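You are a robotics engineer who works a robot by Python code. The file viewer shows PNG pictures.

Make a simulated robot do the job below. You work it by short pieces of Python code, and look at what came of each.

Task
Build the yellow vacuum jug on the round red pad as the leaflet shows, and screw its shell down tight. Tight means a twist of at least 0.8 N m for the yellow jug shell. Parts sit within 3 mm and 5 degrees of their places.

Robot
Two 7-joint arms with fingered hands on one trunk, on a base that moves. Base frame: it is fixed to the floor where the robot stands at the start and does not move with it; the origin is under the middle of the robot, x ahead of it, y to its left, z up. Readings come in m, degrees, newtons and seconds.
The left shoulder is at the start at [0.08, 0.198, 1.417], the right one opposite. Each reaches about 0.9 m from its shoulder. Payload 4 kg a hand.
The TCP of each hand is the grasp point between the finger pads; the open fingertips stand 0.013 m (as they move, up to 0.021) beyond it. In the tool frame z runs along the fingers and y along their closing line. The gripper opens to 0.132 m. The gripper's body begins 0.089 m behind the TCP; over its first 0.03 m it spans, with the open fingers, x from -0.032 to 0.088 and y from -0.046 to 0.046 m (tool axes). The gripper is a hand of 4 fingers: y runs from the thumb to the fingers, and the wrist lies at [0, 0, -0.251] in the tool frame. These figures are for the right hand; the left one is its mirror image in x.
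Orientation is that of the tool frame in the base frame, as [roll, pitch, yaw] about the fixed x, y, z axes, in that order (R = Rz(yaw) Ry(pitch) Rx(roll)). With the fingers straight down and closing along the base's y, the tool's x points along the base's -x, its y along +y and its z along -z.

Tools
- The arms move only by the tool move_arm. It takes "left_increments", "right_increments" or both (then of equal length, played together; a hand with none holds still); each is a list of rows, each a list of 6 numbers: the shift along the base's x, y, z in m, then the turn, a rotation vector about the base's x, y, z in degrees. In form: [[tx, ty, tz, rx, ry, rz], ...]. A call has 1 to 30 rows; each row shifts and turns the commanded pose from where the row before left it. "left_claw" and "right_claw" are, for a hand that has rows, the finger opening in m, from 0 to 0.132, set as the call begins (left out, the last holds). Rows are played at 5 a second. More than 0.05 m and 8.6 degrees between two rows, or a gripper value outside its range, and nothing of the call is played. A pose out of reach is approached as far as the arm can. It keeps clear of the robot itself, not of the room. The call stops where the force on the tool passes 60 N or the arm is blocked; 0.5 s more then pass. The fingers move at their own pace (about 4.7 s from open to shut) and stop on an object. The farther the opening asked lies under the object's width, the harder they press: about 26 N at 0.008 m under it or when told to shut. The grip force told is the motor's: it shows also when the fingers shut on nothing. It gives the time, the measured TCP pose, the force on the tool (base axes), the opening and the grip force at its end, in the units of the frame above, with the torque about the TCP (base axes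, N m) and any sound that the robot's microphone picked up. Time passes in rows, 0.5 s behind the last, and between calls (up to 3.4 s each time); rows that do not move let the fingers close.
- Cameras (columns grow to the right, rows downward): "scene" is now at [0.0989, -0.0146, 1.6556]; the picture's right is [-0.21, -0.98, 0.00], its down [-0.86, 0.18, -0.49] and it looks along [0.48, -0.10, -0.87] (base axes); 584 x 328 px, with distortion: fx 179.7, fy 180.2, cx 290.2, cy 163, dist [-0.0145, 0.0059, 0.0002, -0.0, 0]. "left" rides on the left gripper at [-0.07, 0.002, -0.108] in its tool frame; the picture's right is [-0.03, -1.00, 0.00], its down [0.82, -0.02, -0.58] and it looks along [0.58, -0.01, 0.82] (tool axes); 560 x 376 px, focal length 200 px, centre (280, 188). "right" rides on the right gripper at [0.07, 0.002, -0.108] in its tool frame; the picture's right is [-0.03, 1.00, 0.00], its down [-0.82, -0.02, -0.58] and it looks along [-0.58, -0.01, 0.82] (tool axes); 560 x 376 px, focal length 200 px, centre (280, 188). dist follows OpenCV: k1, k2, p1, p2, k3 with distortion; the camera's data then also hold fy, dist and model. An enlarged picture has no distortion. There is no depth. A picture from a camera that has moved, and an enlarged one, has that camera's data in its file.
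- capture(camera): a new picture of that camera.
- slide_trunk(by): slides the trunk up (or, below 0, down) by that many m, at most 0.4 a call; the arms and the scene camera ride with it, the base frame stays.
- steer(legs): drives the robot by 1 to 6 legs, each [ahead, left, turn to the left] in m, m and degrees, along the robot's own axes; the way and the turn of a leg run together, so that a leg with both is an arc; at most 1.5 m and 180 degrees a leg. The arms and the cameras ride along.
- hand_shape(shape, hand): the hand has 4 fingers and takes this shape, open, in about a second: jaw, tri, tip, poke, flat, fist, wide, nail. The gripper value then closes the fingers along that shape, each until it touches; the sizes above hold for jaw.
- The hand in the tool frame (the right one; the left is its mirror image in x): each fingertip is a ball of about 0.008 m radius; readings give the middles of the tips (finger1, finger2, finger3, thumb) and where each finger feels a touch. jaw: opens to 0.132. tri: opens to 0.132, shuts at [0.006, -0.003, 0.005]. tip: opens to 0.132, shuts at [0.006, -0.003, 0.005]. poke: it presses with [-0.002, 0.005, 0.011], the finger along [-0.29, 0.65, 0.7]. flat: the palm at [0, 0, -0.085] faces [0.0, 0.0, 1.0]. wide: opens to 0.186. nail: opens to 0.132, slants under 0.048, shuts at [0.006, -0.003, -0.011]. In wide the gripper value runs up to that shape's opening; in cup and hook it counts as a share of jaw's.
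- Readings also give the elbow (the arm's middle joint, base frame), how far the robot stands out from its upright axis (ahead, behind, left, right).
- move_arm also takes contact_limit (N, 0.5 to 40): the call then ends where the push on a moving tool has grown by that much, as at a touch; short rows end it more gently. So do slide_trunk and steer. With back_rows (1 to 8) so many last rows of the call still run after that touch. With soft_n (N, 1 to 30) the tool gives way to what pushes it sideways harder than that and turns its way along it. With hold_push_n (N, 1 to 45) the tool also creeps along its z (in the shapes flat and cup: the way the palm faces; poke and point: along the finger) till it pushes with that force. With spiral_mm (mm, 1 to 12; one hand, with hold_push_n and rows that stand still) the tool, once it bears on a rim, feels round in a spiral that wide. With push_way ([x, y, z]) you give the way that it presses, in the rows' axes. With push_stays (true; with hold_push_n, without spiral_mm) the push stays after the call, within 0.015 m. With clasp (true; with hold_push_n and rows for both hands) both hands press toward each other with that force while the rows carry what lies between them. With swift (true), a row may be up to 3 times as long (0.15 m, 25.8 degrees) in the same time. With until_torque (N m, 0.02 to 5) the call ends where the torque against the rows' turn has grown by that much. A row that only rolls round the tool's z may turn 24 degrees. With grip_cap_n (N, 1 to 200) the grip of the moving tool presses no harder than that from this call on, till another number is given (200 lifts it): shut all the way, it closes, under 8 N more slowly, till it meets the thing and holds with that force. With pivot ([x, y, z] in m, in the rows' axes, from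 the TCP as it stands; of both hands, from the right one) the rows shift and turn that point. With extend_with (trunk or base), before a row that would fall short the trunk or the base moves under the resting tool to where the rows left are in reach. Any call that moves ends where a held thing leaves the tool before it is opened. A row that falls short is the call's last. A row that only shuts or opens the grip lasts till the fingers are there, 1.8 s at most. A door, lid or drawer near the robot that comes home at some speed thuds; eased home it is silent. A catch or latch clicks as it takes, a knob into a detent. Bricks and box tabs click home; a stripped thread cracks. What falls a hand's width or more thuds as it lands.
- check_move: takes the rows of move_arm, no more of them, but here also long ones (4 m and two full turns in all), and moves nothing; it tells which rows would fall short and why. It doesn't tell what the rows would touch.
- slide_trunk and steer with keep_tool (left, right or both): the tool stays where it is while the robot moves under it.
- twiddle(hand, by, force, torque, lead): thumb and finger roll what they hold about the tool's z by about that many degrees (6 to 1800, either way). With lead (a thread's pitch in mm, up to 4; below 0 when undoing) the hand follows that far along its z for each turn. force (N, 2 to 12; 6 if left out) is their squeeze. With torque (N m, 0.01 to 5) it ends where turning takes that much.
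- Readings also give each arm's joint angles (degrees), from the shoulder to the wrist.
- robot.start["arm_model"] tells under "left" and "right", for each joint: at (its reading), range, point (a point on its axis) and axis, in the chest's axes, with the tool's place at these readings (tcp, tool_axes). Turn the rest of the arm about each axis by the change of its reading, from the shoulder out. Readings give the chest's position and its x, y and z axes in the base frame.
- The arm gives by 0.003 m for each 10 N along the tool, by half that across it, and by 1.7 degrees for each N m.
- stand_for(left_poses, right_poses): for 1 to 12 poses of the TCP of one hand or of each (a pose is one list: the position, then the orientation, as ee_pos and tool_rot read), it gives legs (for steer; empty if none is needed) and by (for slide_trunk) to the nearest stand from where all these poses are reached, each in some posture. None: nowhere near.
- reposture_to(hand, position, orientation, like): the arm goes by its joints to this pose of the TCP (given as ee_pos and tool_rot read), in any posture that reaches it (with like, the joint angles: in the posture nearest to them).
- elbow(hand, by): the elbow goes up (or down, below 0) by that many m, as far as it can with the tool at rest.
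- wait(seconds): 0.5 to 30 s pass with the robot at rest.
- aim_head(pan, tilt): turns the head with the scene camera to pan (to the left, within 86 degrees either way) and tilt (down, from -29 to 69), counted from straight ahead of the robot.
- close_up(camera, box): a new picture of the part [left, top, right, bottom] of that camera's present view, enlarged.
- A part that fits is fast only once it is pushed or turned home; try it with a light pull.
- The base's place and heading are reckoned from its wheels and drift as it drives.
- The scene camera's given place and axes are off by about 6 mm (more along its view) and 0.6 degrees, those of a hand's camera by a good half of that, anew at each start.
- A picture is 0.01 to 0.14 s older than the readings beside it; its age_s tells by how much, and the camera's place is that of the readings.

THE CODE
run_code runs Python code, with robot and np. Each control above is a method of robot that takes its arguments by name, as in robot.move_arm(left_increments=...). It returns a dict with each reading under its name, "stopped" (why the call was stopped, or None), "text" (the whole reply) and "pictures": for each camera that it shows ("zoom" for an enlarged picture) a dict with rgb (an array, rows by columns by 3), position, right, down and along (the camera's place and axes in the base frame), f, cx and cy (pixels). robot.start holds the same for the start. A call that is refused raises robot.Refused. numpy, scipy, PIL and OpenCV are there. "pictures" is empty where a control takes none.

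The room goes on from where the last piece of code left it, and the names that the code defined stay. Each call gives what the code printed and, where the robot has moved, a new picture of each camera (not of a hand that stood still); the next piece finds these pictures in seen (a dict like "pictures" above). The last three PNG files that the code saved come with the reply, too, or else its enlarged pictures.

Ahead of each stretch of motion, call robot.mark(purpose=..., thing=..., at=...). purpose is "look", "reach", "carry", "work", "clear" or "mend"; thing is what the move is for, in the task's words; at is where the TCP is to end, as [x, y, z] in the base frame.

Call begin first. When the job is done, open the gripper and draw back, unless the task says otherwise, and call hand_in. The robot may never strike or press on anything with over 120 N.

Request:
begin()

```text
The code runs in /workdir/runs/start0.
clock: 0.0
left_ee_pos: [0.3754, 0.1023, 0.9878]
left_tool_rot: [-179.8, -0.1, -180.0]
left_force: [-0.1, -0.1, 0.8]
left_wrist_torque: [0.02, -0.01, 0.02]
left_gripper_width: 0.1318
left_finger_force: 0.0
left_shape: jaw
left_fingertips: [[-0.0184, 0.0744, 0.0056], [0.0178, 0.074, 0.0045], [0.0179, -0.0739, 0.005], [-0.0187, -0.0741, 0.0049]]
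left_joint angles: [-17.8, -33.8, 61.2, 87.3, 115.7, 153.0, -136.5]
left_elbow: [0.0947, 0.191, 1.1441]
right_ee_pos: [0.3854, -0.2498, 0.9883]
right_tool_rot: [-180.0, 0.0, 180.0]
right_force: [-0.2, 0.7, 0.8]
right_wrist_torque: [-0.01, -0.02, 0.0]
right_gripper_width: 0.132
right_finger_force: 0.1
right_shape: jaw
right_fingertips: [[0.0178, 0.0738, 0.0045], [-0.0184, 0.0744, 0.0044], [-0.0179, -0.0739, 0.0046], [0.0175, -0.0739, 0.0051]]
right_joint angles: [9.7, -38.5, 69.1, 81.3, 121.4, 146.1, 21.7]
right_elbow: [0.0899, -0.2043, 1.1601]
trunk travel left (down, up): [-0.827, 0.013]
robot x, y, heading: [0.0015, 0.0039, 0.1]
stands out: [0.469, 0.275, 0.295, 0.332]
chest position: [0.0016, 0.0005, 1.4165]
chest axes: [[1.0, 0.0, -0.0011], [0.0, 1.0, 0.0002], [0.0011, -0.0002, 1.0]]
head pan, tilt: [-11.9, 60.9]
at 0 s; pictures: scene, right, left
```

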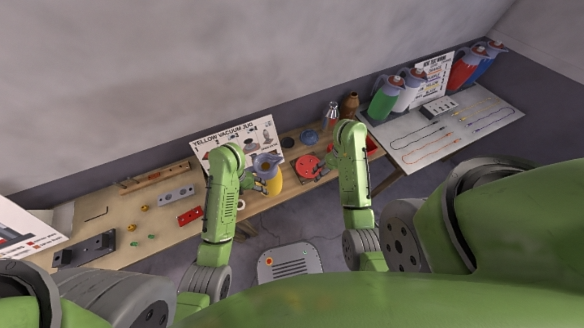

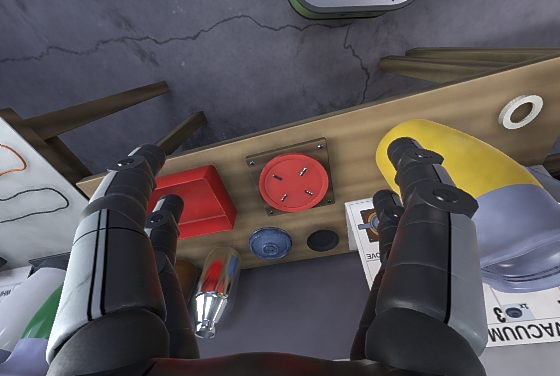

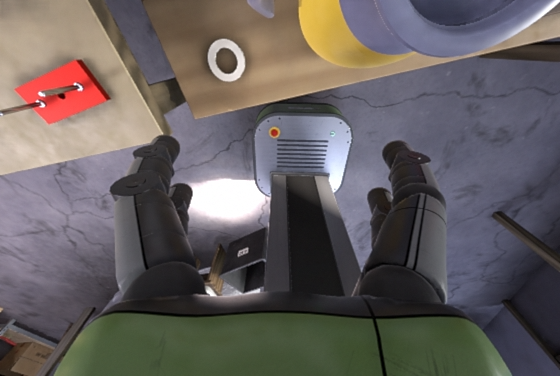

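```python
from PIL import Image
import cv2, json
print({k:(v if k not in('pictures','text') else '...') for k,v in robot.start.items()})
def save(p,name,scale=1):
    im=Image.fromarray(np.asarray(p['rgb']).astype(np.uint8))
    if scale!=1: im=im.resize((int(im.width*scale),int(im.height*scale)),Image.LANCZOS)
    im.save(name); return im.size
r=robot.close_up(camera='scene',box=[180,105,300,185]); z=r['pictures']['zoom']; print(save(z,'a.png'),{k:v for k,v in z.items() if k!='rgb'})
r=robot.close_up(camera='scene',box=[265,85,395,195]); z=r['pictures']['zoom']; print(save(z,'b.png'))
r=robot.close_up(camera='scene',box=[170,70,430,240]); z=r['pictures']['zoom']; print(save(z,'c.png'))
```

```text
{'stopped': None, 'text': '...', 'clock': 0.0, 'left_ee_pos': [0.3754, 0.1023, 0.9878], 'left_tool_rot': [-179.8, -0.1, -180.0], 'left_force': [-0.1, -0.1, 0.8], 'left_wrist_torque': [0.02, -0.01, 0.02], 'left_gripper_width': 0.1318, 'left_finger_force': 0.0, 'left_shape': 'jaw', 'left_fingertips': [[-0.0184, 0.0744, 0.0056], [0.0178, 0.074, 0.0045], [0.0179, -0.0739, 0.005], [-0.0187, -0.0741, 0.0049]], 'left_joint angles': [-17.8, -33.8, 61.2, 87.3, 115.7, 153.0, -136.5], 'left_elbow': [0.0947, 0.191, 1.1441], 'right_ee_pos': [0.3854, -0.2498, 0.9883], 'right_tool_rot': [-180.0, 0.0, 180.0], 'right_force': [-0.2, 0.7, 0.8], 'right_wrist_torque': [-0.01, -0.02, 0.0], 'right_gripper_width': 0.132, 'right_finger_force': 0.1, 'right_shape': 'jaw', 'right_fingertips': [[0.0178, 0.0738, 0.0045], [-0.0184, 0.0744, 0.0044], [-0.0179, -0.0739, 0.0046], [0.0175, -0.0739, 0.0051]], 'right_joint angles': [9.7, -38.5, 69.1, 81.3, 121.4, 146.1, 21.7], 'right_elbow': [0.0899, -0.2043, 1.1601], 'trunk travel left (down, up)': [-0.827, 0.013], 'robot x, y, heading': [0.0015, 0.0039, 0.1], 'stands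 out': [0.469, 0.275, 0.295, 0.332], 'chest position': [0.0016, 0.0005, 1.4165], 'chest axes': [[1.0, 0.0, -0.0011], [0.0, 1.0, 0.0002], [0.0011, -0.0002, 1.0]], 'head pan, tilt': [-11.9, 60.9], 'pictures': '...', 'arm_model': {'left': {'at': [-17.79, -33.8, 61.2, 87.29, 115.7, 152.97, -136.54], 'range': [[-107.0, 107.0], [-66.0, 124.0], [-26.0, 95.0], [2.0, 147.0], [-164.0, 164.0], [-164.0, 164.0], [-172.0, 172.0]], 'point': [[0.0783, 0.1979, 0.1002], [0.0785, 0.1979, 0.0002], [-0.0103, 0.2264, -0.1395], [0.0939, 0.193, -0.2719], [0.1927, 0.1613, -0.2637], [0.372, 0.1037, -0.1768], [0.3721, 0.1036, -0.2468]], 'axis': [[-0.0011, 0.0002, 1.0], [-0.3056, -0.9522, -0.0001], [-0.3056, -0.9522, -0.0001], [-0.3056, -0.9522, -0.0001], [-0.8647, 0.2775, -0.4187], [-0.6289, 0.5961, 0.4992], [-0.001, 0.0007, 1.0]], 'slides': [False, False, False, False, False, False, False], 'tcp': [0.3723, 0.1035, -0.4282], 'tool_axes': [[-1.0, 0.0002, -0.001], [0.0002, 1.0, -0.0006], [0.001, -0.0007, -1.0]]}, 'right': {'at': [9.68, -38.51, 69.13, 81.25, 121.42, 146.06, 21.74], 'range': [[-107.0, 107.0], [-66.0, 124.0], [-26.0, 95.0], [2.0, 147.0], [-164.0, 164.0], [-164.0, 164.0], [-172.0, 172.0]], 'point': [[0.0783, -0.1972, 0.1003], [0.0785, -0.1972, 0.0003], [-0.0245, -0.1796, -0.1313], [0.0905, -0.1993, -0.2573], [0.1931, -0.2167, -0.2543], [0.3828, -0.2491, -0.1768], [0.3829, -0.2491, -0.2468]], 'axis': [[0.0011, -0.0002, -1.0], [-0.1681, -0.9858, 0.0001], [-0.1681, -0.9858, 0.0001], [-0.1681, -0.9858, 0.0001], [0.9144, -0.1559, 0.3735], [0.8053, 0.3206, -0.4987], [0.0017, 0.0002, -1.0]], 'slides': [False, False, False, False, False, False, False], 'tcp': [0.3832, -0.249, -0.4281], 'tool_axes': [[-1.0, 0.0003, -0.0017], [0.0003, 1.0, 0.0002], [0.0017, 0.0002, -1.0]]}}}
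(584, 327) {'position': array([ 0.0989, -0.0146,  1.6556]), 'right': array([-0.206 , -0.9786,  0.    ]), 'down': array([-0.8552,  0.18  , -0.486 ]), 'along': array([ 0.4756, -0.1001, -0.874 ]), 'f': 732.7, 'cx': 497.8, 'cy': 237.3, 'age_s': 0.047}
(584, 327)
(584, 327)
at 0 s; pictures: a.png, b.png, c.png
```

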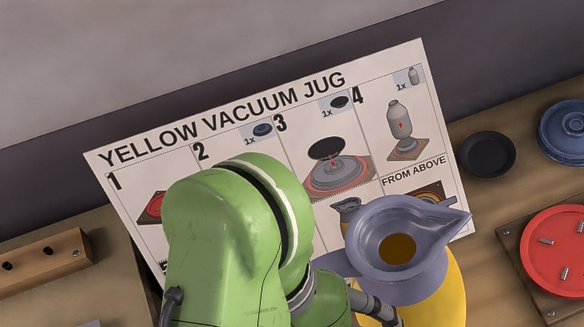

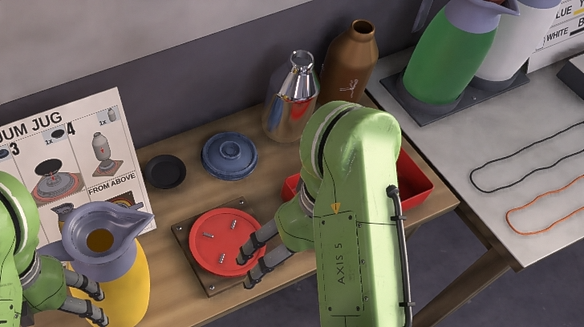

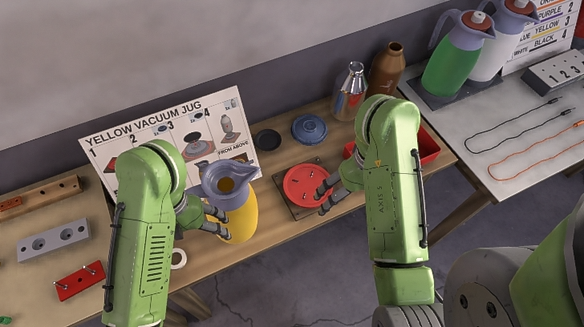

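```python
P={}
def cu(cam,box,name,scale=1.6):
    z=robot.close_up(camera=cam,box=box)['pictures']['zoom']; save(z,name+'.png',scale); P[name]=z; return z
cu('scene',[230,112,290,160],'s1')
cu('right',[200,130,380,270],'r1')
cu('right',[130,150,290,360],'r2')
for k,v in robot.start['pictures'].items(): print(k,{a:b for a,b in v.items() if a!='rgb'})
```

```text
scene {'position': array([ 0.0989, -0.0146,  1.6556]), 'right': array([-0.206 , -0.9786,  0.    ]), 'down': array([-0.8552,  0.18  , -0.486 ]), 'along': array([ 0.4756, -0.1001, -0.874 ]), 'f': 179.7, 'cx': 290.2, 'cy': 163.0, 'fy': 180.2, 'dist': array([-0.0145,  0.0059,  0.0002, -0.    ,  0.    ]), 'model': 'radial', 'age_s': 0.047}
right {'position': array([ 0.3149, -0.2479,  1.0964]), 'right': array([2.630e-02, 9.997e-01, 2.000e-04]), 'down': array([ 0.8172, -0.0216,  0.5759]), 'along': array([ 0.5757, -0.015 , -0.8175]), 'f': 199.7, 'cx': 280.0, 'cy': 188.0, 'age_s': 0.021}
left {'position': array([0.4447, 0.1054, 1.0961]), 'right': array([ 2.480e-02, -9.997e-01, -9.000e-04]), 'down': array([-0.8151, -0.0207,  0.579 ]), 'along': array([-0.5788, -0.0136, -0.8154]), 'f': 199.7, 'cx': 280.0, 'cy': 188.0, 'age_s': 0.052}
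at 0 s; pictures: s1.png, r1.png, r2.png
```

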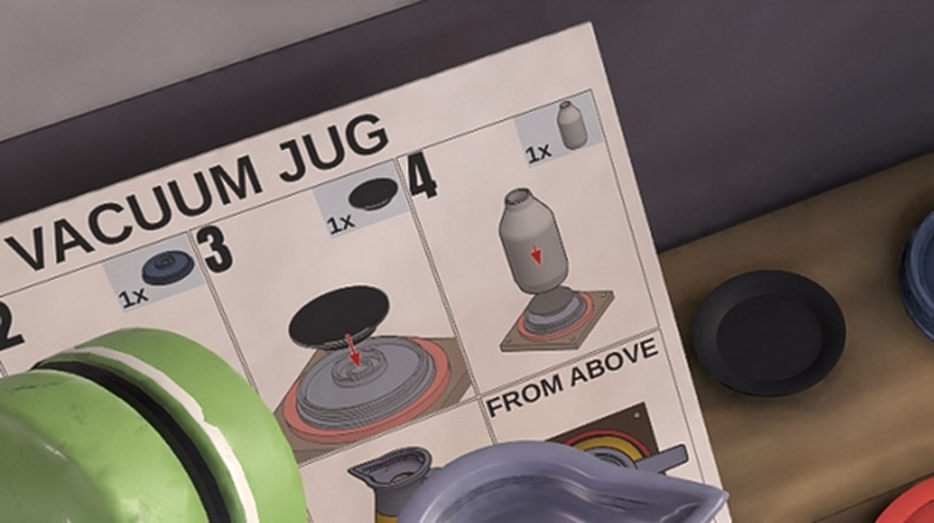

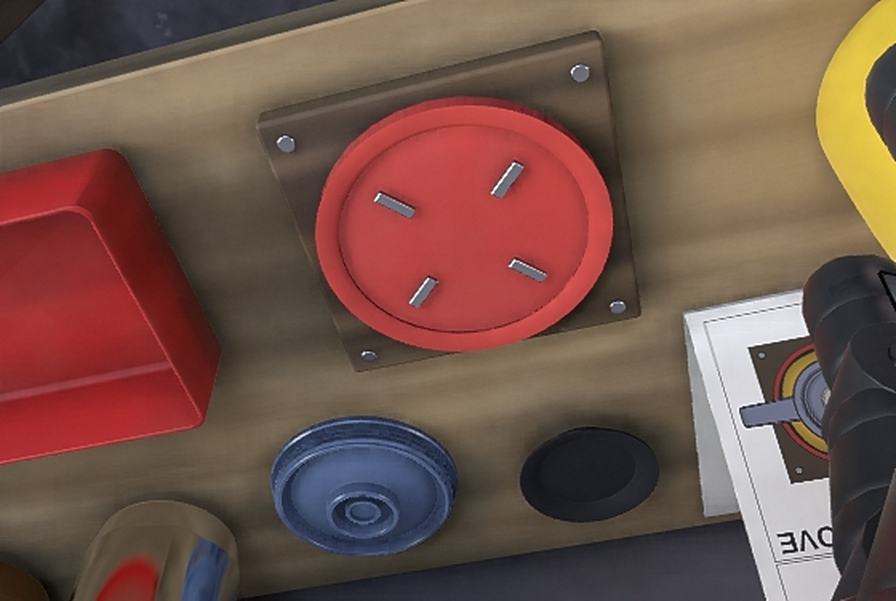

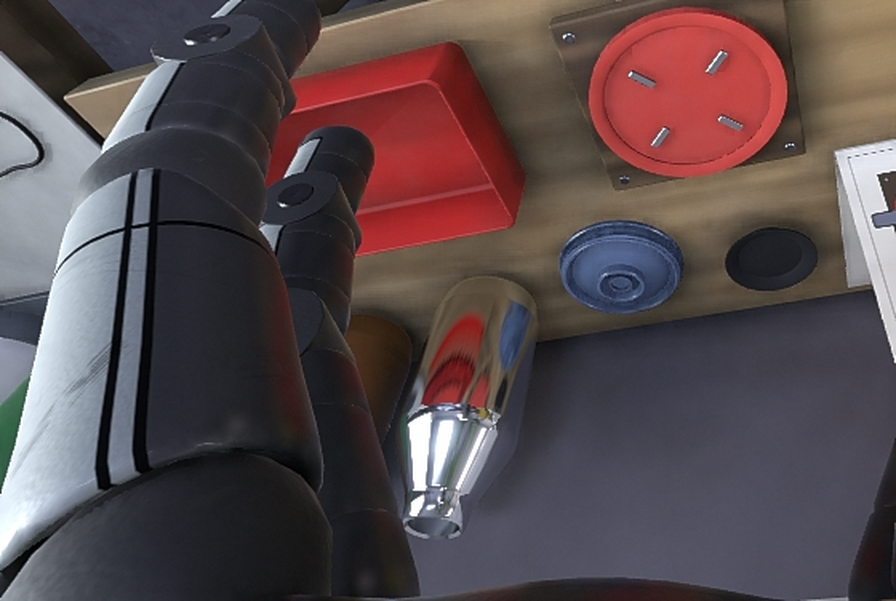

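```python
cu('left',[170,0,450,130],'l1')
cu('scene',[310,85,375,135],'s2')
cu('right',[340,80,560,376],'r3')
```

```text
at 0 s; pictures: l1.png, s2.png, r3.png
```

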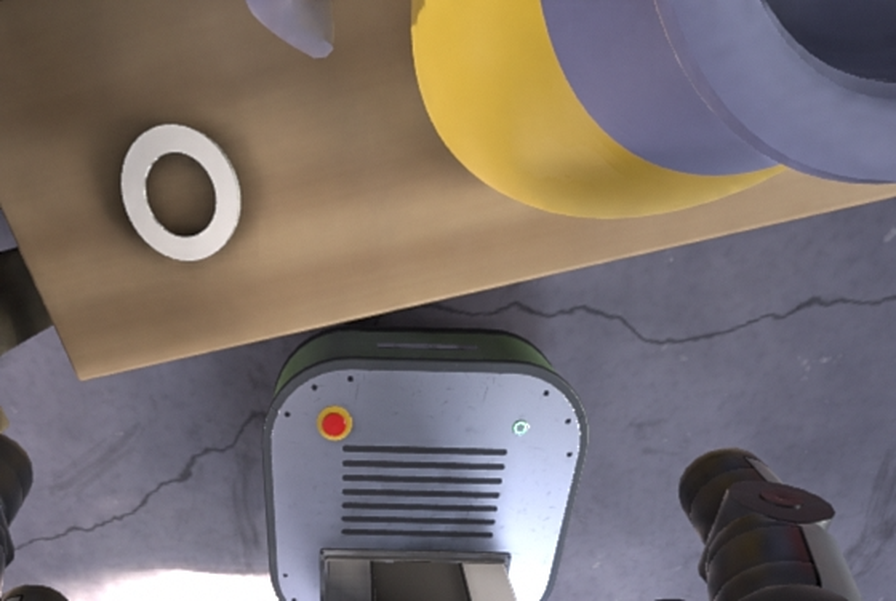

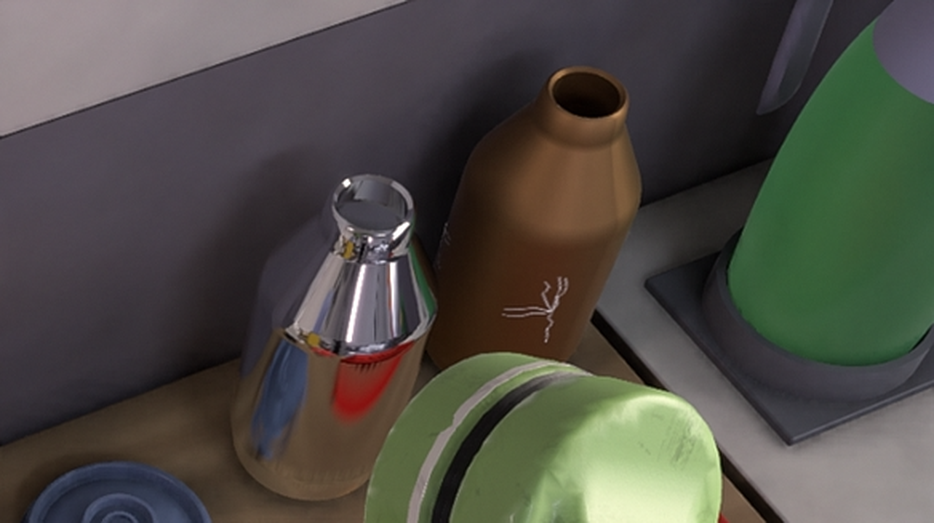

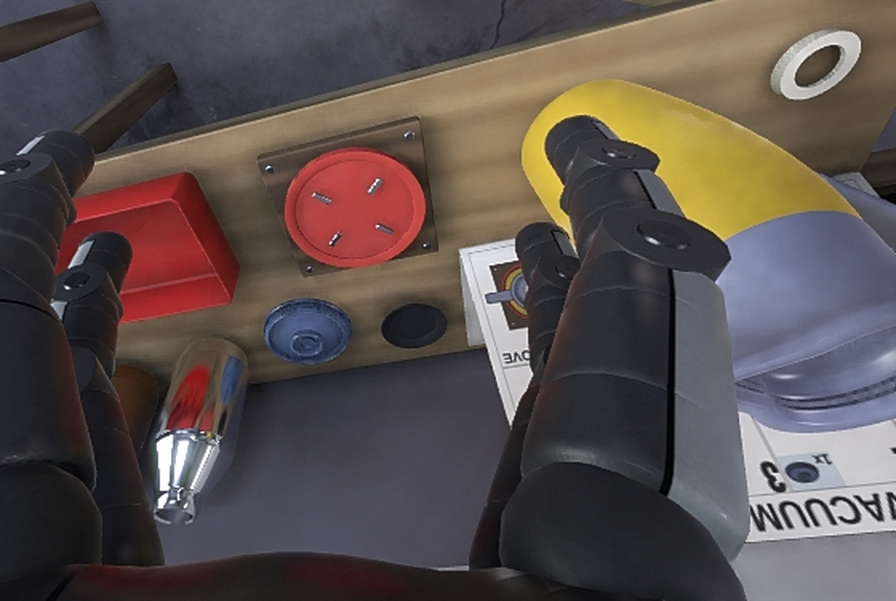

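```python
from scipy.spatial.transform import Rotation as Rot
np.set_printoptions(precision=4,suppress=True,linewidth=150)
def ray(p,u,v,s=1.0):
    if s!=1.0: u=(u+0.5)/s-0.5; v=(v+0.5)/s-0.5
    fy=p.get('fy',p['f'])
    if 'dist' in p:
        K=np.array([[p['f'],0,p['cx']],[0,fy,p['cy']],[0,0,1.]])
        x,y=cv2.undistortPoints(np.array([[[u,v]]],float),K,np.array(p['dist'],float))[0,0]
    else: x=(u-p['cx'])/p['f']; y=(v-p['cy'])/fy
    d=np.array(p['along'])+x*np.array(p['right'])+y*np.array(p['down'])
    return np.array(p['position'],float),d/np.linalg.norm(d)
def onz(p,u,v,z,s=1.0):
    o,d=ray(p,u,v,s); return o+d*(z-o[2])/d[2]
def tri(*rays):
    A=np.zeros((3,3));b=np.zeros(3)
    for o,d in rays:
        M=np.eye(3)-np.outer(d,d);A+=M;b+=M@o
    x=np.linalg.solve(A,b)
    return x,[round(float(np.linalg.norm(np.cross(x-o,d))),4) for o,d in rays]
def proj(p,X,s=1.0):
    X=np.atleast_2d(X)-np.array(p['position'])
    z=X@np.array(p['along']);x=X@np.array(p['right'])/z;y=X@np.array(p['down'])/z
    if 'dist' in p:
        k1,k2,p1,p2,k3=p['dist'];r2=x*x+y*y;f=1+k1*r2+k2*r2*r2+k3*r2**3
        x,y=x*f+2*p1*x*y+p2*(r2+2*x*x),y*f+p1*(r2+2*y*y)+2*p2*x*y
    uv=np.c_[x*p['f']+p['cx'],y*p.get('fy',p['f'])+p['cy']]
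    return (uv+0.5)*s-0.5
cu('scene',[275,125,345,190],'s3')
cu('scene',[225,145,295,215],'s4')
```

```text
at 0 s; pictures: s3.png, s4.png
```

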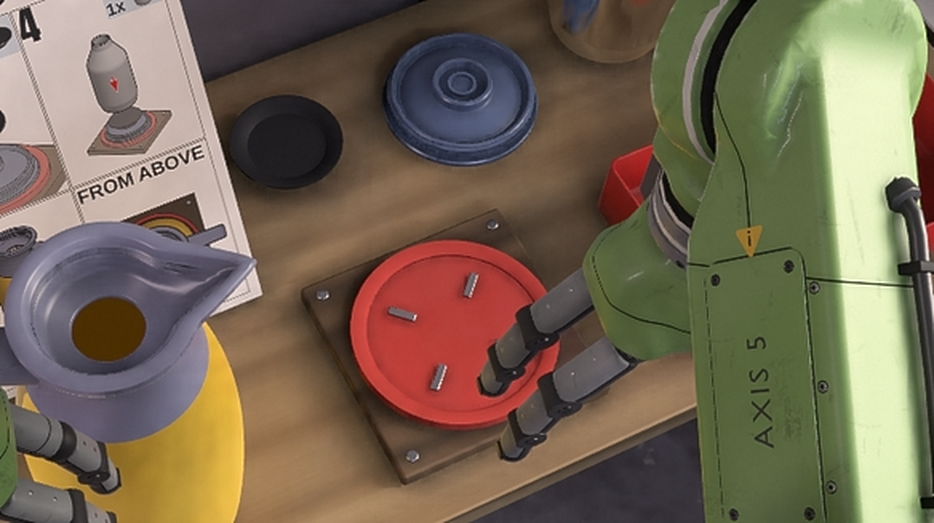

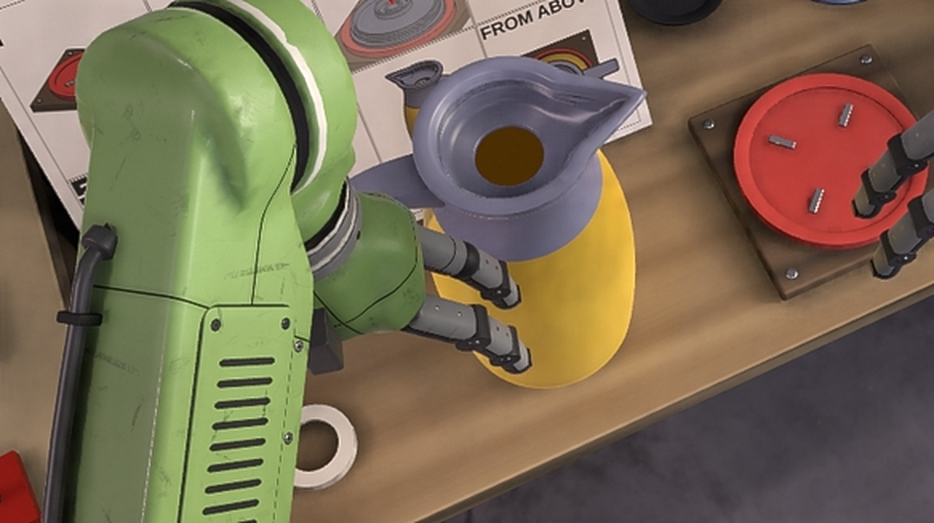

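```python
S=1.6
print('screw FL',tri(ray(P['s3'],323,295,S),ray(P['r1'],618,307,S)))
print('screw FR',tri(ray(P['s3'],492,225,S),ray(P['r1'],369,356,S)))
print('screw NL',tri(ray(P['s3'],412,456,S),ray(P['r1'],581,73,S)))
print('rib',tri(ray(P['s3'],403,313,S),ray(P['r1'],528,270,S)))
print('rib',tri(ray(P['s3'],472,284,S),ray(P['r1'],424,293,S)))
print('rib',tri(ray(P['s3'],438,376,S),ray(P['r1'],508,180,S)))
print('base top',tri(ray(P['s3'],461,82,S),ray(P['r1'],362,512,S)))
print('cup',tri(ray(P['s3'],287,141,S),ray(P['r1'],589,474,S)))
print('liner top',tri(ray(P['s2'],373,203,S),ray(P['r2'],434,526,S)))
print('ring',tri(ray(P['s4'],314,446,S),ray(P['l1'],181,193,S),ray(P['r3'],818,67,S)))
print('ring',tri(ray(P['l1'],181,193,S),ray(P['r3'],818,67,S)))
```

```text
screw FL (array([ 0.6159, -0.1362,  0.7239]), [0.0031, 0.0031])
screw FR (array([ 0.6466, -0.275 ,  0.727 ]), [0.0032, 0.0032])
screw NL (array([ 0.4792, -0.1694,  0.718 ]), [0.0024, 0.0024])
rib (array([ 0.5847, -0.1889,  0.7307]), [0.0024, 0.0024])
rib (array([ 0.5953, -0.2438,  0.7352]), [0.0025, 0.0025])
rib (array([ 0.532 , -0.2017,  0.7261]), [0.0023, 0.0023])
base top (array([ 0.7768, -0.2853,  0.7346]), [0.0036, 0.0036])
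cup (array([ 0.7576, -0.1382,  0.7227]), [0.0025, 0.0025])
liner top (array([ 0.8227, -0.4232,  0.922 ]), [0.0023, 0.0023])
ring (array([0.4228, 0.1928, 0.7154]), [0.0036, 0.0019, 0.0026])
ring (array([0.4243, 0.1905, 0.7193]), [0.0001, 0.0001])
at 0 s; pictures: none, as the robot has not moved
```

```python
for z in (0.94,0.96,0.98,1.0):
    print(z,[onz(P['s4'],u,v,z,S) for u,v in [(505,135),(643,93),(412,135),(350,190)]])
print([onz(P['s4'],u,v,0.712,S) for u,v in [(650,122),(545,388)]])
sc=robot.start['pictures']['scene']
for z in (0.85,0.9,0.95): print(z,onz(sc,189,143,z),onz(sc,271,114,z))
print(onz(P['r1'],684,313,0.712,S),onz(P['r1'],704,515,0.712,S))
cu('right',[420,100,560,240],'r4');cu('right',[430,200,560,376],'r5');cu('left',[280,0,560,100],'l2')
```

```text
0.94 [array([0.5118, 0.0161, 0.94  ]), array([ 0.5237, -0.0717,  0.94  ]), array([0.5235, 0.0714, 0.94  ]), array([0.4936, 0.1115, 0.94  ])]
0.96 [array([0.5003, 0.0152, 0.96  ]), array([ 0.5119, -0.0701,  0.96  ]), array([0.5116, 0.069 , 0.96  ]), array([0.4826, 0.108 , 0.96  ])]
0.98 [array([0.4887, 0.0143, 0.98  ]), array([ 0.5   , -0.0685,  0.98  ]), array([0.4997, 0.0666, 0.98  ]), array([0.4716, 0.1045, 0.98  ])]
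1.0 [array([0.4772, 0.0135, 1.    ]), array([ 0.4881, -0.0669,  1.    ]), array([0.4879, 0.0642, 1.    ]), array([0.4605, 0.1009, 1.    ])]
[array([ 0.6312, -0.0903,  0.712 ]), array([0.4287, 0.0266, 0.712 ])]
0.85 [0.7745 0.4112 0.85  ] [ 0.8924 -0.0628  0.85  ]
0.9 [0.7325 0.3847 0.9   ] [ 0.8431 -0.0599  0.9   ]
0.95 [0.6906 0.3583 0.95  ] [ 0.7939 -0.0569  0.95  ]
[ 0.6347 -0.095   0.712 ] [ 0.8186 -0.0517  0.712 ]
at 0 s; pictures: r4.png, r5.png, l2.png
```

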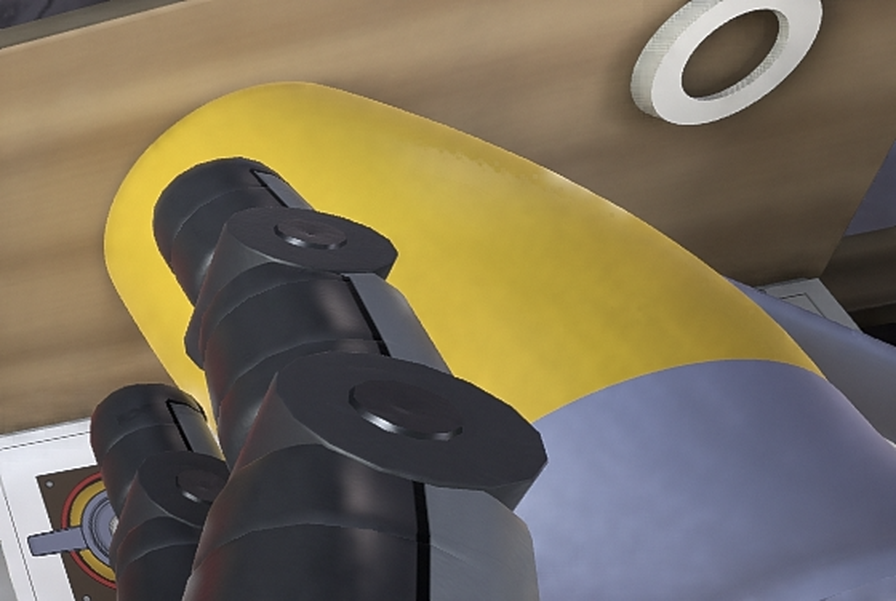

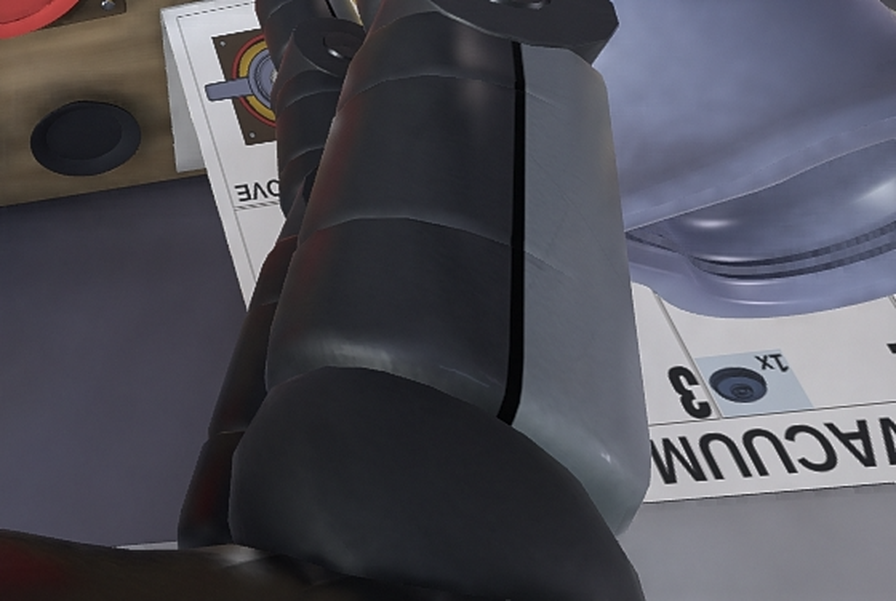

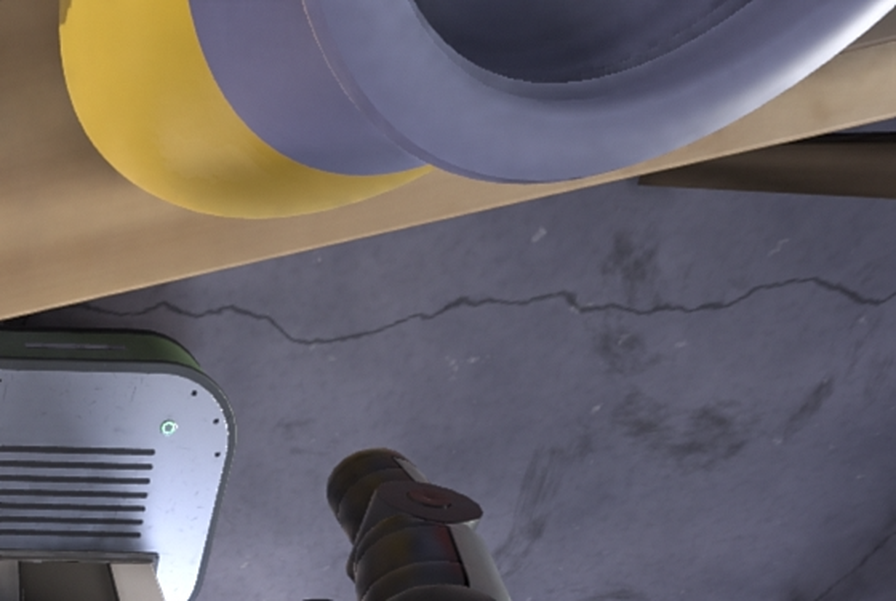

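```python
from scipy.spatial.transform import Slerp
from scipy.ndimage import gaussian_filter1d
last=dict(robot.start)
def upd(r):
    for k,v in r.items():
        if k not in('pictures',): last[k]=v
    return r
def pose(h): return np.array(last[h+'_ee_pos'],float),Rot.from_euler('xyz',last[h+'_tool_rot'],degrees=True)
def down(yaw): return Rot.from_euler('xyz',[180,0,yaw],degrees=True)
def rows_for(h,wps,step=0.04,ang=8.0,n=None,blend=0.02,start=None,ease=True):
    p0,R0=start if start is not None else pose(h)
    ps=[p0];Rs=[R0]
    for p,R in wps: ps.append(np.array(p,float)); Rs.append(R if R is not None else Rs[-1])
    c=[0]
    for i in range(1,len(ps)):
        c.append(c[-1]+max(np.linalg.norm(ps[i]-ps[i-1])/step,np.degrees((Rs[i]*Rs[i-1].inv()).magnitude())/ang,1e-3))
    c=np.array(c);T=c[-1];N=600
    t=np.linspace(0,T,N);X=np.stack([np.interp(t,c,np.array(ps)[:,k]) for k in range(3)],1)
    if len(ps)>2 and blend>0:
        sg=blend/step/T*N*0.5;pad=min(int(4*sg)+1,N-1)
        Xe=np.r_[2*X[0]-X[pad:0:-1],X,2*X[-1]-X[-2:-pad-2:-1]]
        X=gaussian_filter1d(Xe,sg,axis=0)[pad:pad+N]
    sl=Slerp(c,Rot.concatenate(Rs))
    m=n or int(np.ceil(T+(1.0 if ease else 0)))
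    w=np.ones(m)
    if ease and m>=3: w[0]=w[-1]=0.5
    s=np.r_[0,np.cumsum(w)]/w.sum()*T; s=np.clip(s,0,T)
    Pp=np.stack([np.interp(s,t,X[:,k]) for k in range(3)],1);Pp[0]=ps[0];Pp[-1]=ps[-1];RR=sl(s)
    return [[float(x) for x in np.r_[Pp[i+1]-Pp[i],np.degrees((RR[i+1]*RR[i].inv()).as_rotvec())]] for i in range(m)]
def show(r,hs=('left','right')):
    print('t',r.get('clock'),'stopped:',r['stopped'])
    for h in hs:
        print(h,{k[len(h)+1:]:r[k] for k in r if k.startswith(h+'_') and k[len(h)+1:] not in('shape',)})
    print({k:r[k] for k in r if not k.startswith(('left_','right_')) and k not in('text','pictures','clock','stopped','chest axes','stands out','head pan, tilt')})
def mv(h,rows,claw=None,quiet=False,**kw):
    a={h+'_increments':rows}
    if claw is not None: a[h+'_claw']=claw
    r=upd(robot.move_arm(**a,**kw))
    if not quiet: show(r,(h,))
    return r
rows=rows_for('left',[([0.365,0.23,1.0],down(-95)),([0.37,0.34,1.0],down(-10))],ang=8.2)
print(len(rows),robot.check_move(left_increments=rows)['text'])
robot.mark(purpose='look',thing='leaflet',at=[0.37,0.34,1.0])
r=mv('left',rows)
```

```text
22 every row is in reach
left fingertips at the last pose, as now bent (base frame): [[0.338, 0.272, 0.996], [0.373, 0.265, 0.996], [0.399, 0.411, 0.996], [0.363, 0.417, 0.996]]
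t 5.0 stopped: None
left {'ee_pos': [0.3692, 0.3412, 1.0008], 'tool_rot': [179.9, 0.1, -9.9], 'force': [-0.1, -0.3, -0.3], 'wrist_torque': [0.02, 0.06, 0.01], 'gripper_width': 0.1318, 'finger_force': 0.0, 'fingertips': [[-0.0184, 0.0744, 0.0056], [0.0178, 0.074, 0.0045], [0.0179, -0.0739, 0.005], [-0.0187, -0.0741, 0.0049]], 'joint angles': [26.5, -26.5, 54.8, 89.9, 104.9, 164.9, -21.6], 'elbow': [0.1144, 0.2151, 1.1399]}
{"left joints allow a turn about the tool's z of": [50.0, -190.0], 'trunk travel left (down, up)': [-0.827, 0.013], 'robot x, y, heading': [0.0015, 0.0039, 0.1], 'chest position': [0.0022, 0.0002, 1.4209]}
at 5 s; pictures: scene, left
```

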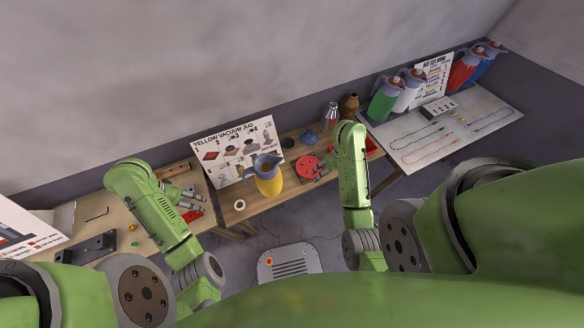

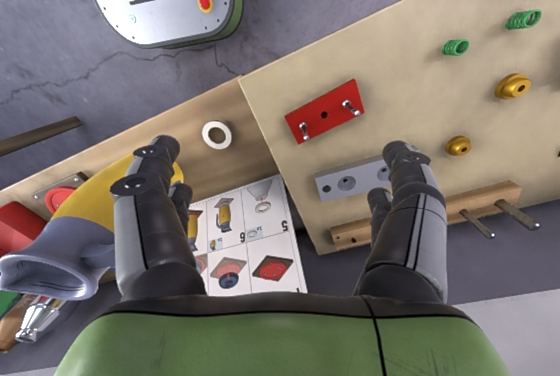

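```python
cu('scene',[185,110,290,195],'s5',2);cu('scene',[195,133,250,168],'s6');cu('scene',[205,155,262,192],'s7',2)
```

```text
at 5 s; pictures: s5.png, s6.png, s7.png
```

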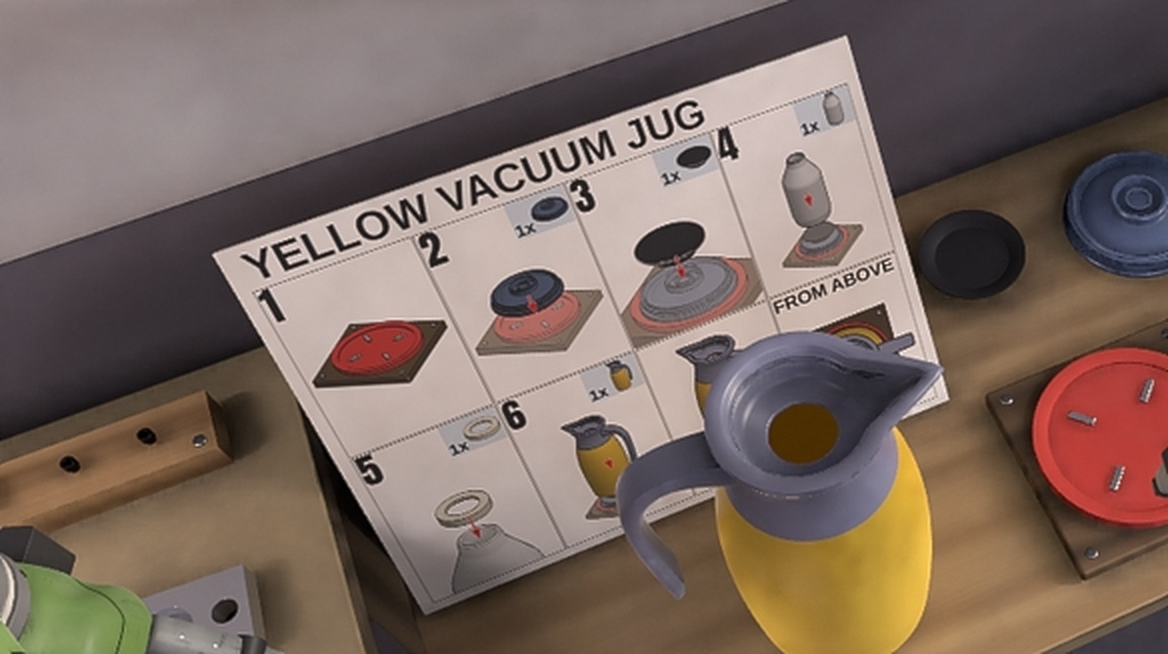

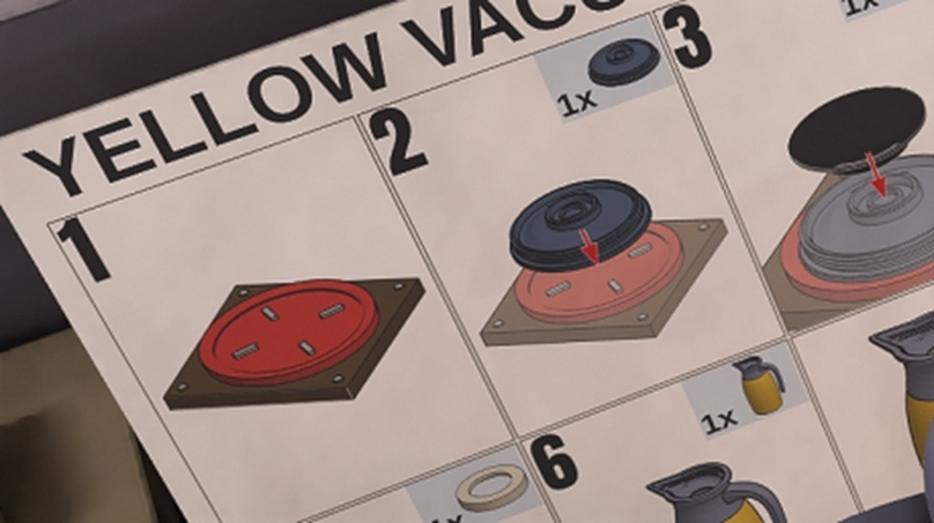

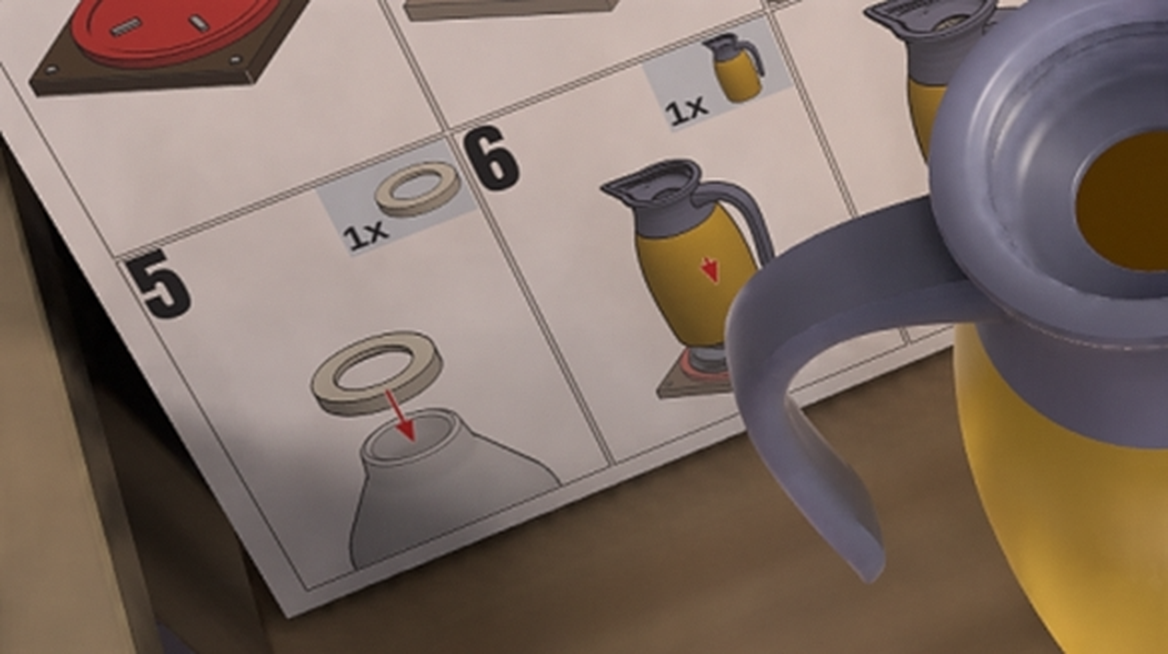

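```python
def cur(cam,box,name,scale=1.6):
    z=robot.close_up(camera=cam,box=box)['pictures']['zoom'];P[name]=z
    im=Image.fromarray(np.asarray(z['rgb']).astype(np.uint8)).rotate(180);im.resize((int(im.width*scale),int(im.height*scale)),Image.LANCZOS).save(name+'.png')
cur('left',[185,172,295,255],'l3',2);cur('left',[190,230,310,300],'l4');cu('left',[180,105,260,165],'l5')
```

```text
at 5 s; pictures: l3.png, l4.png, l5.png
```

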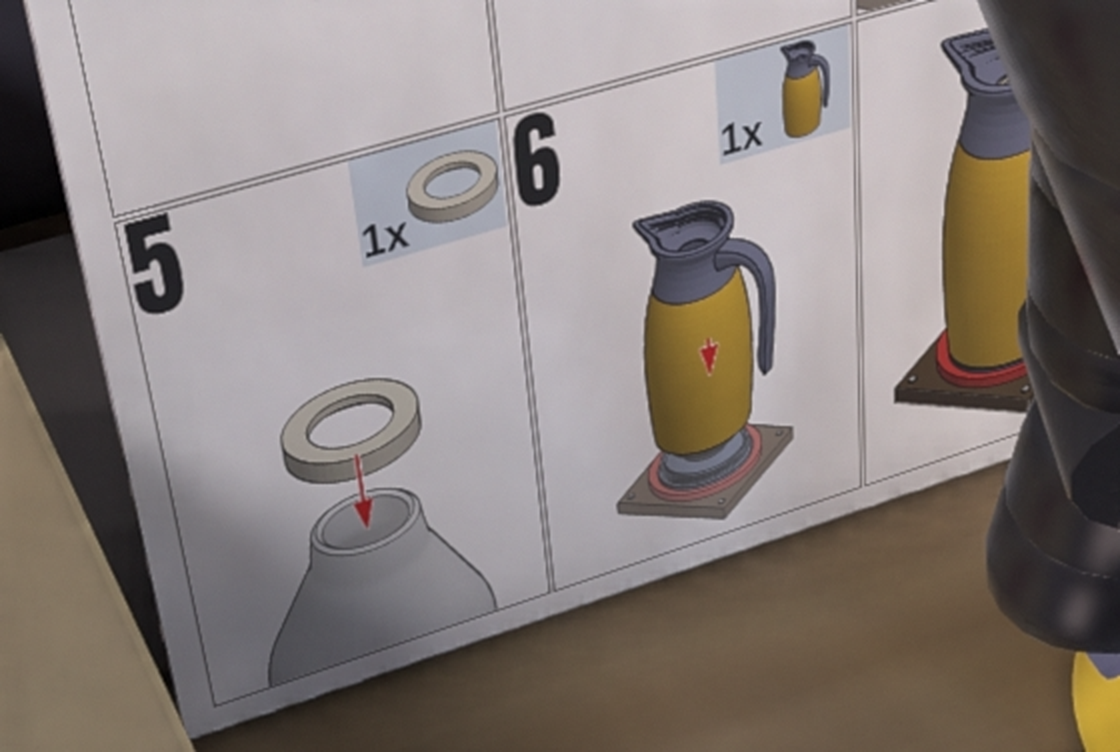

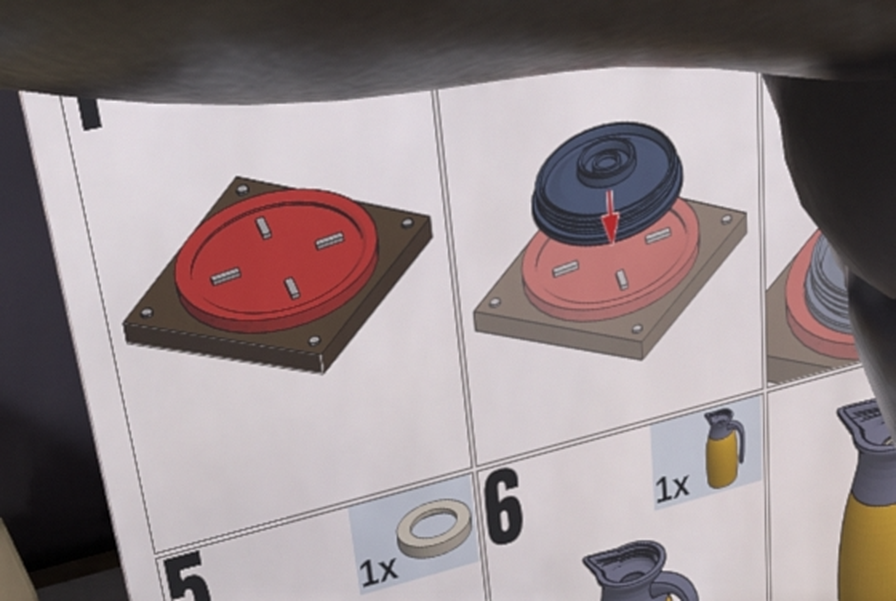

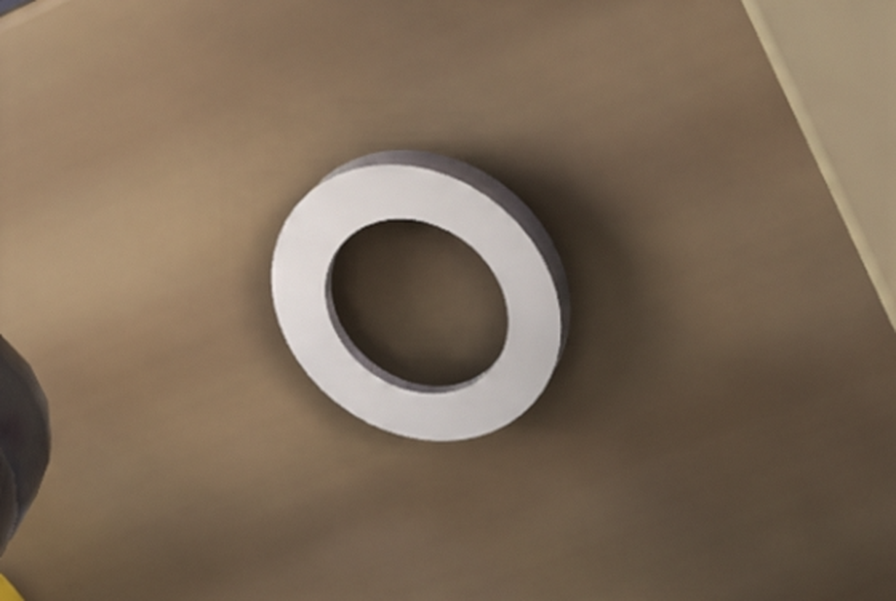

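```python
def cuat(cam,X,size,name,scale=1.6):
    p=robot.capture(camera=cam)['pictures'][cam]
    u,v=proj(p,X)[0];d=(np.array(X)-p['position'])@p['along'];h=size/2*p['f']/d
    H,W=p['rgb'].shape[:2]
    box=[int(max(0,u-h)),int(max(0,v-h)),int(min(W,u+h+1)),int(min(H,v+h+1))]
    z=cu(cam,box,name,scale); z['cam']=cam
    if cam!='scene': z['tool']=pose(cam)
    return z
for n,X,s in [('A_pad',[0.562,-0.222,0.73],0.2),('A_base',[0.777,-0.285,0.725],0.12),('A_cup',[0.758,-0.138,0.72],0.1)]:
    z=cuat('right',X,s,n,2);print(z['f'])
```

```text
816.1
1746.0
2085.5
at 5 s; pictures: A_pad.png, A_base.png, A_cup.png
```

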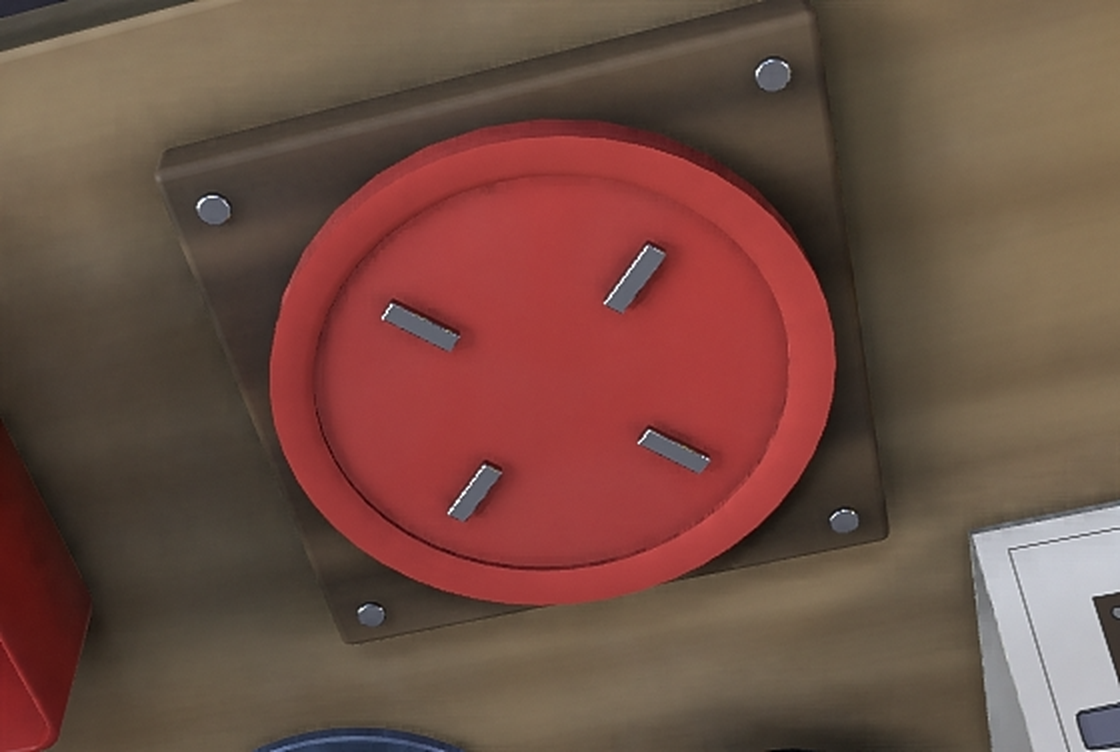

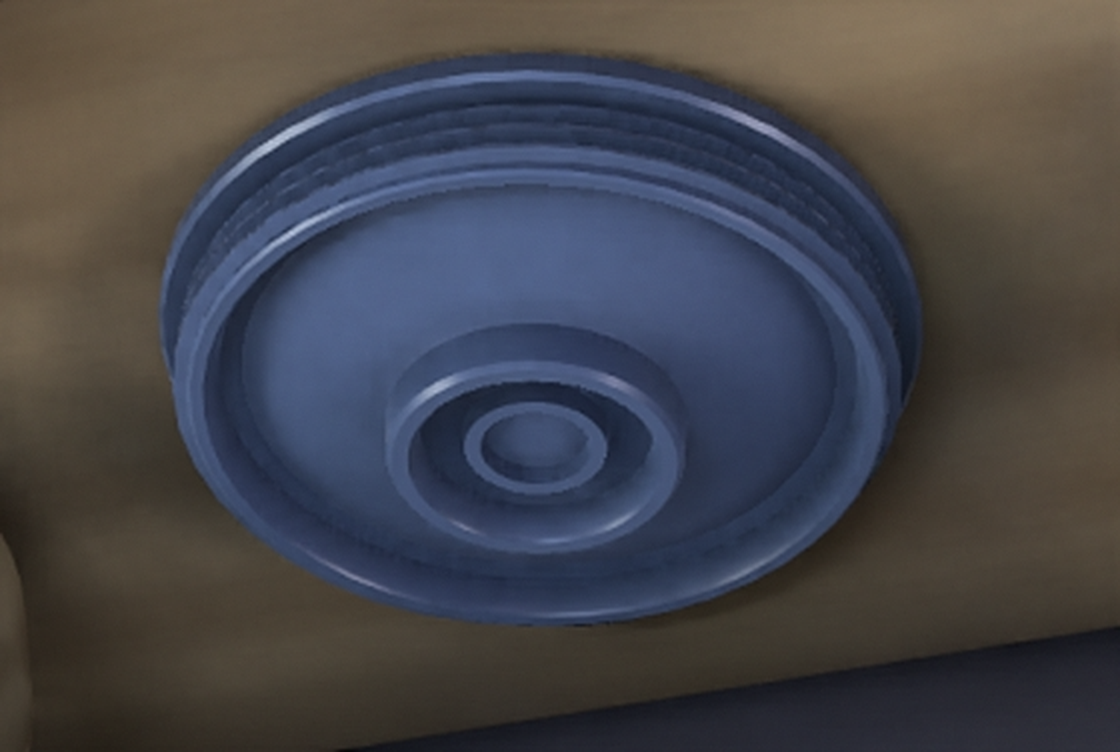

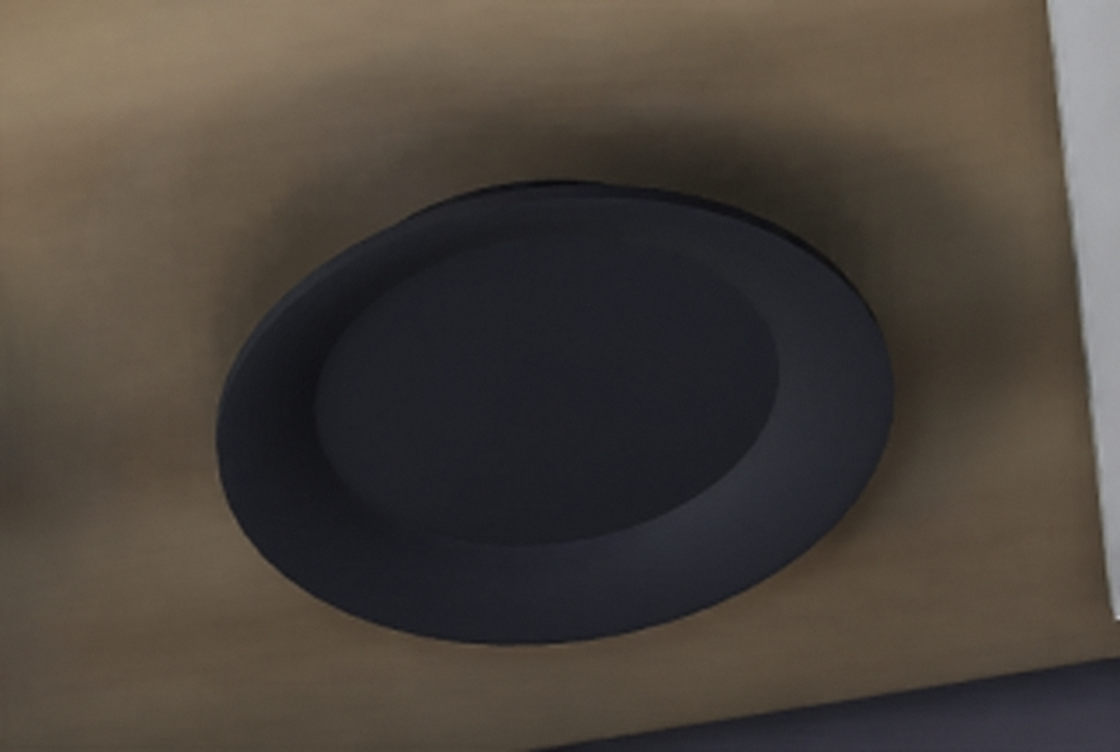

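```python
for n,X,s in [('S_pad',[0.562,-0.222,0.73],0.2),('S_base',[0.777,-0.285,0.725],0.12),('S_cup',[0.758,-0.138,0.72],0.1)]:
    z=cuat('scene',X,s,n,2);print(z['f'])
```

```text
1684.0
2813.1
2813.1
at 5 s; pictures: S_pad.png, S_base.png, S_cup.png
```

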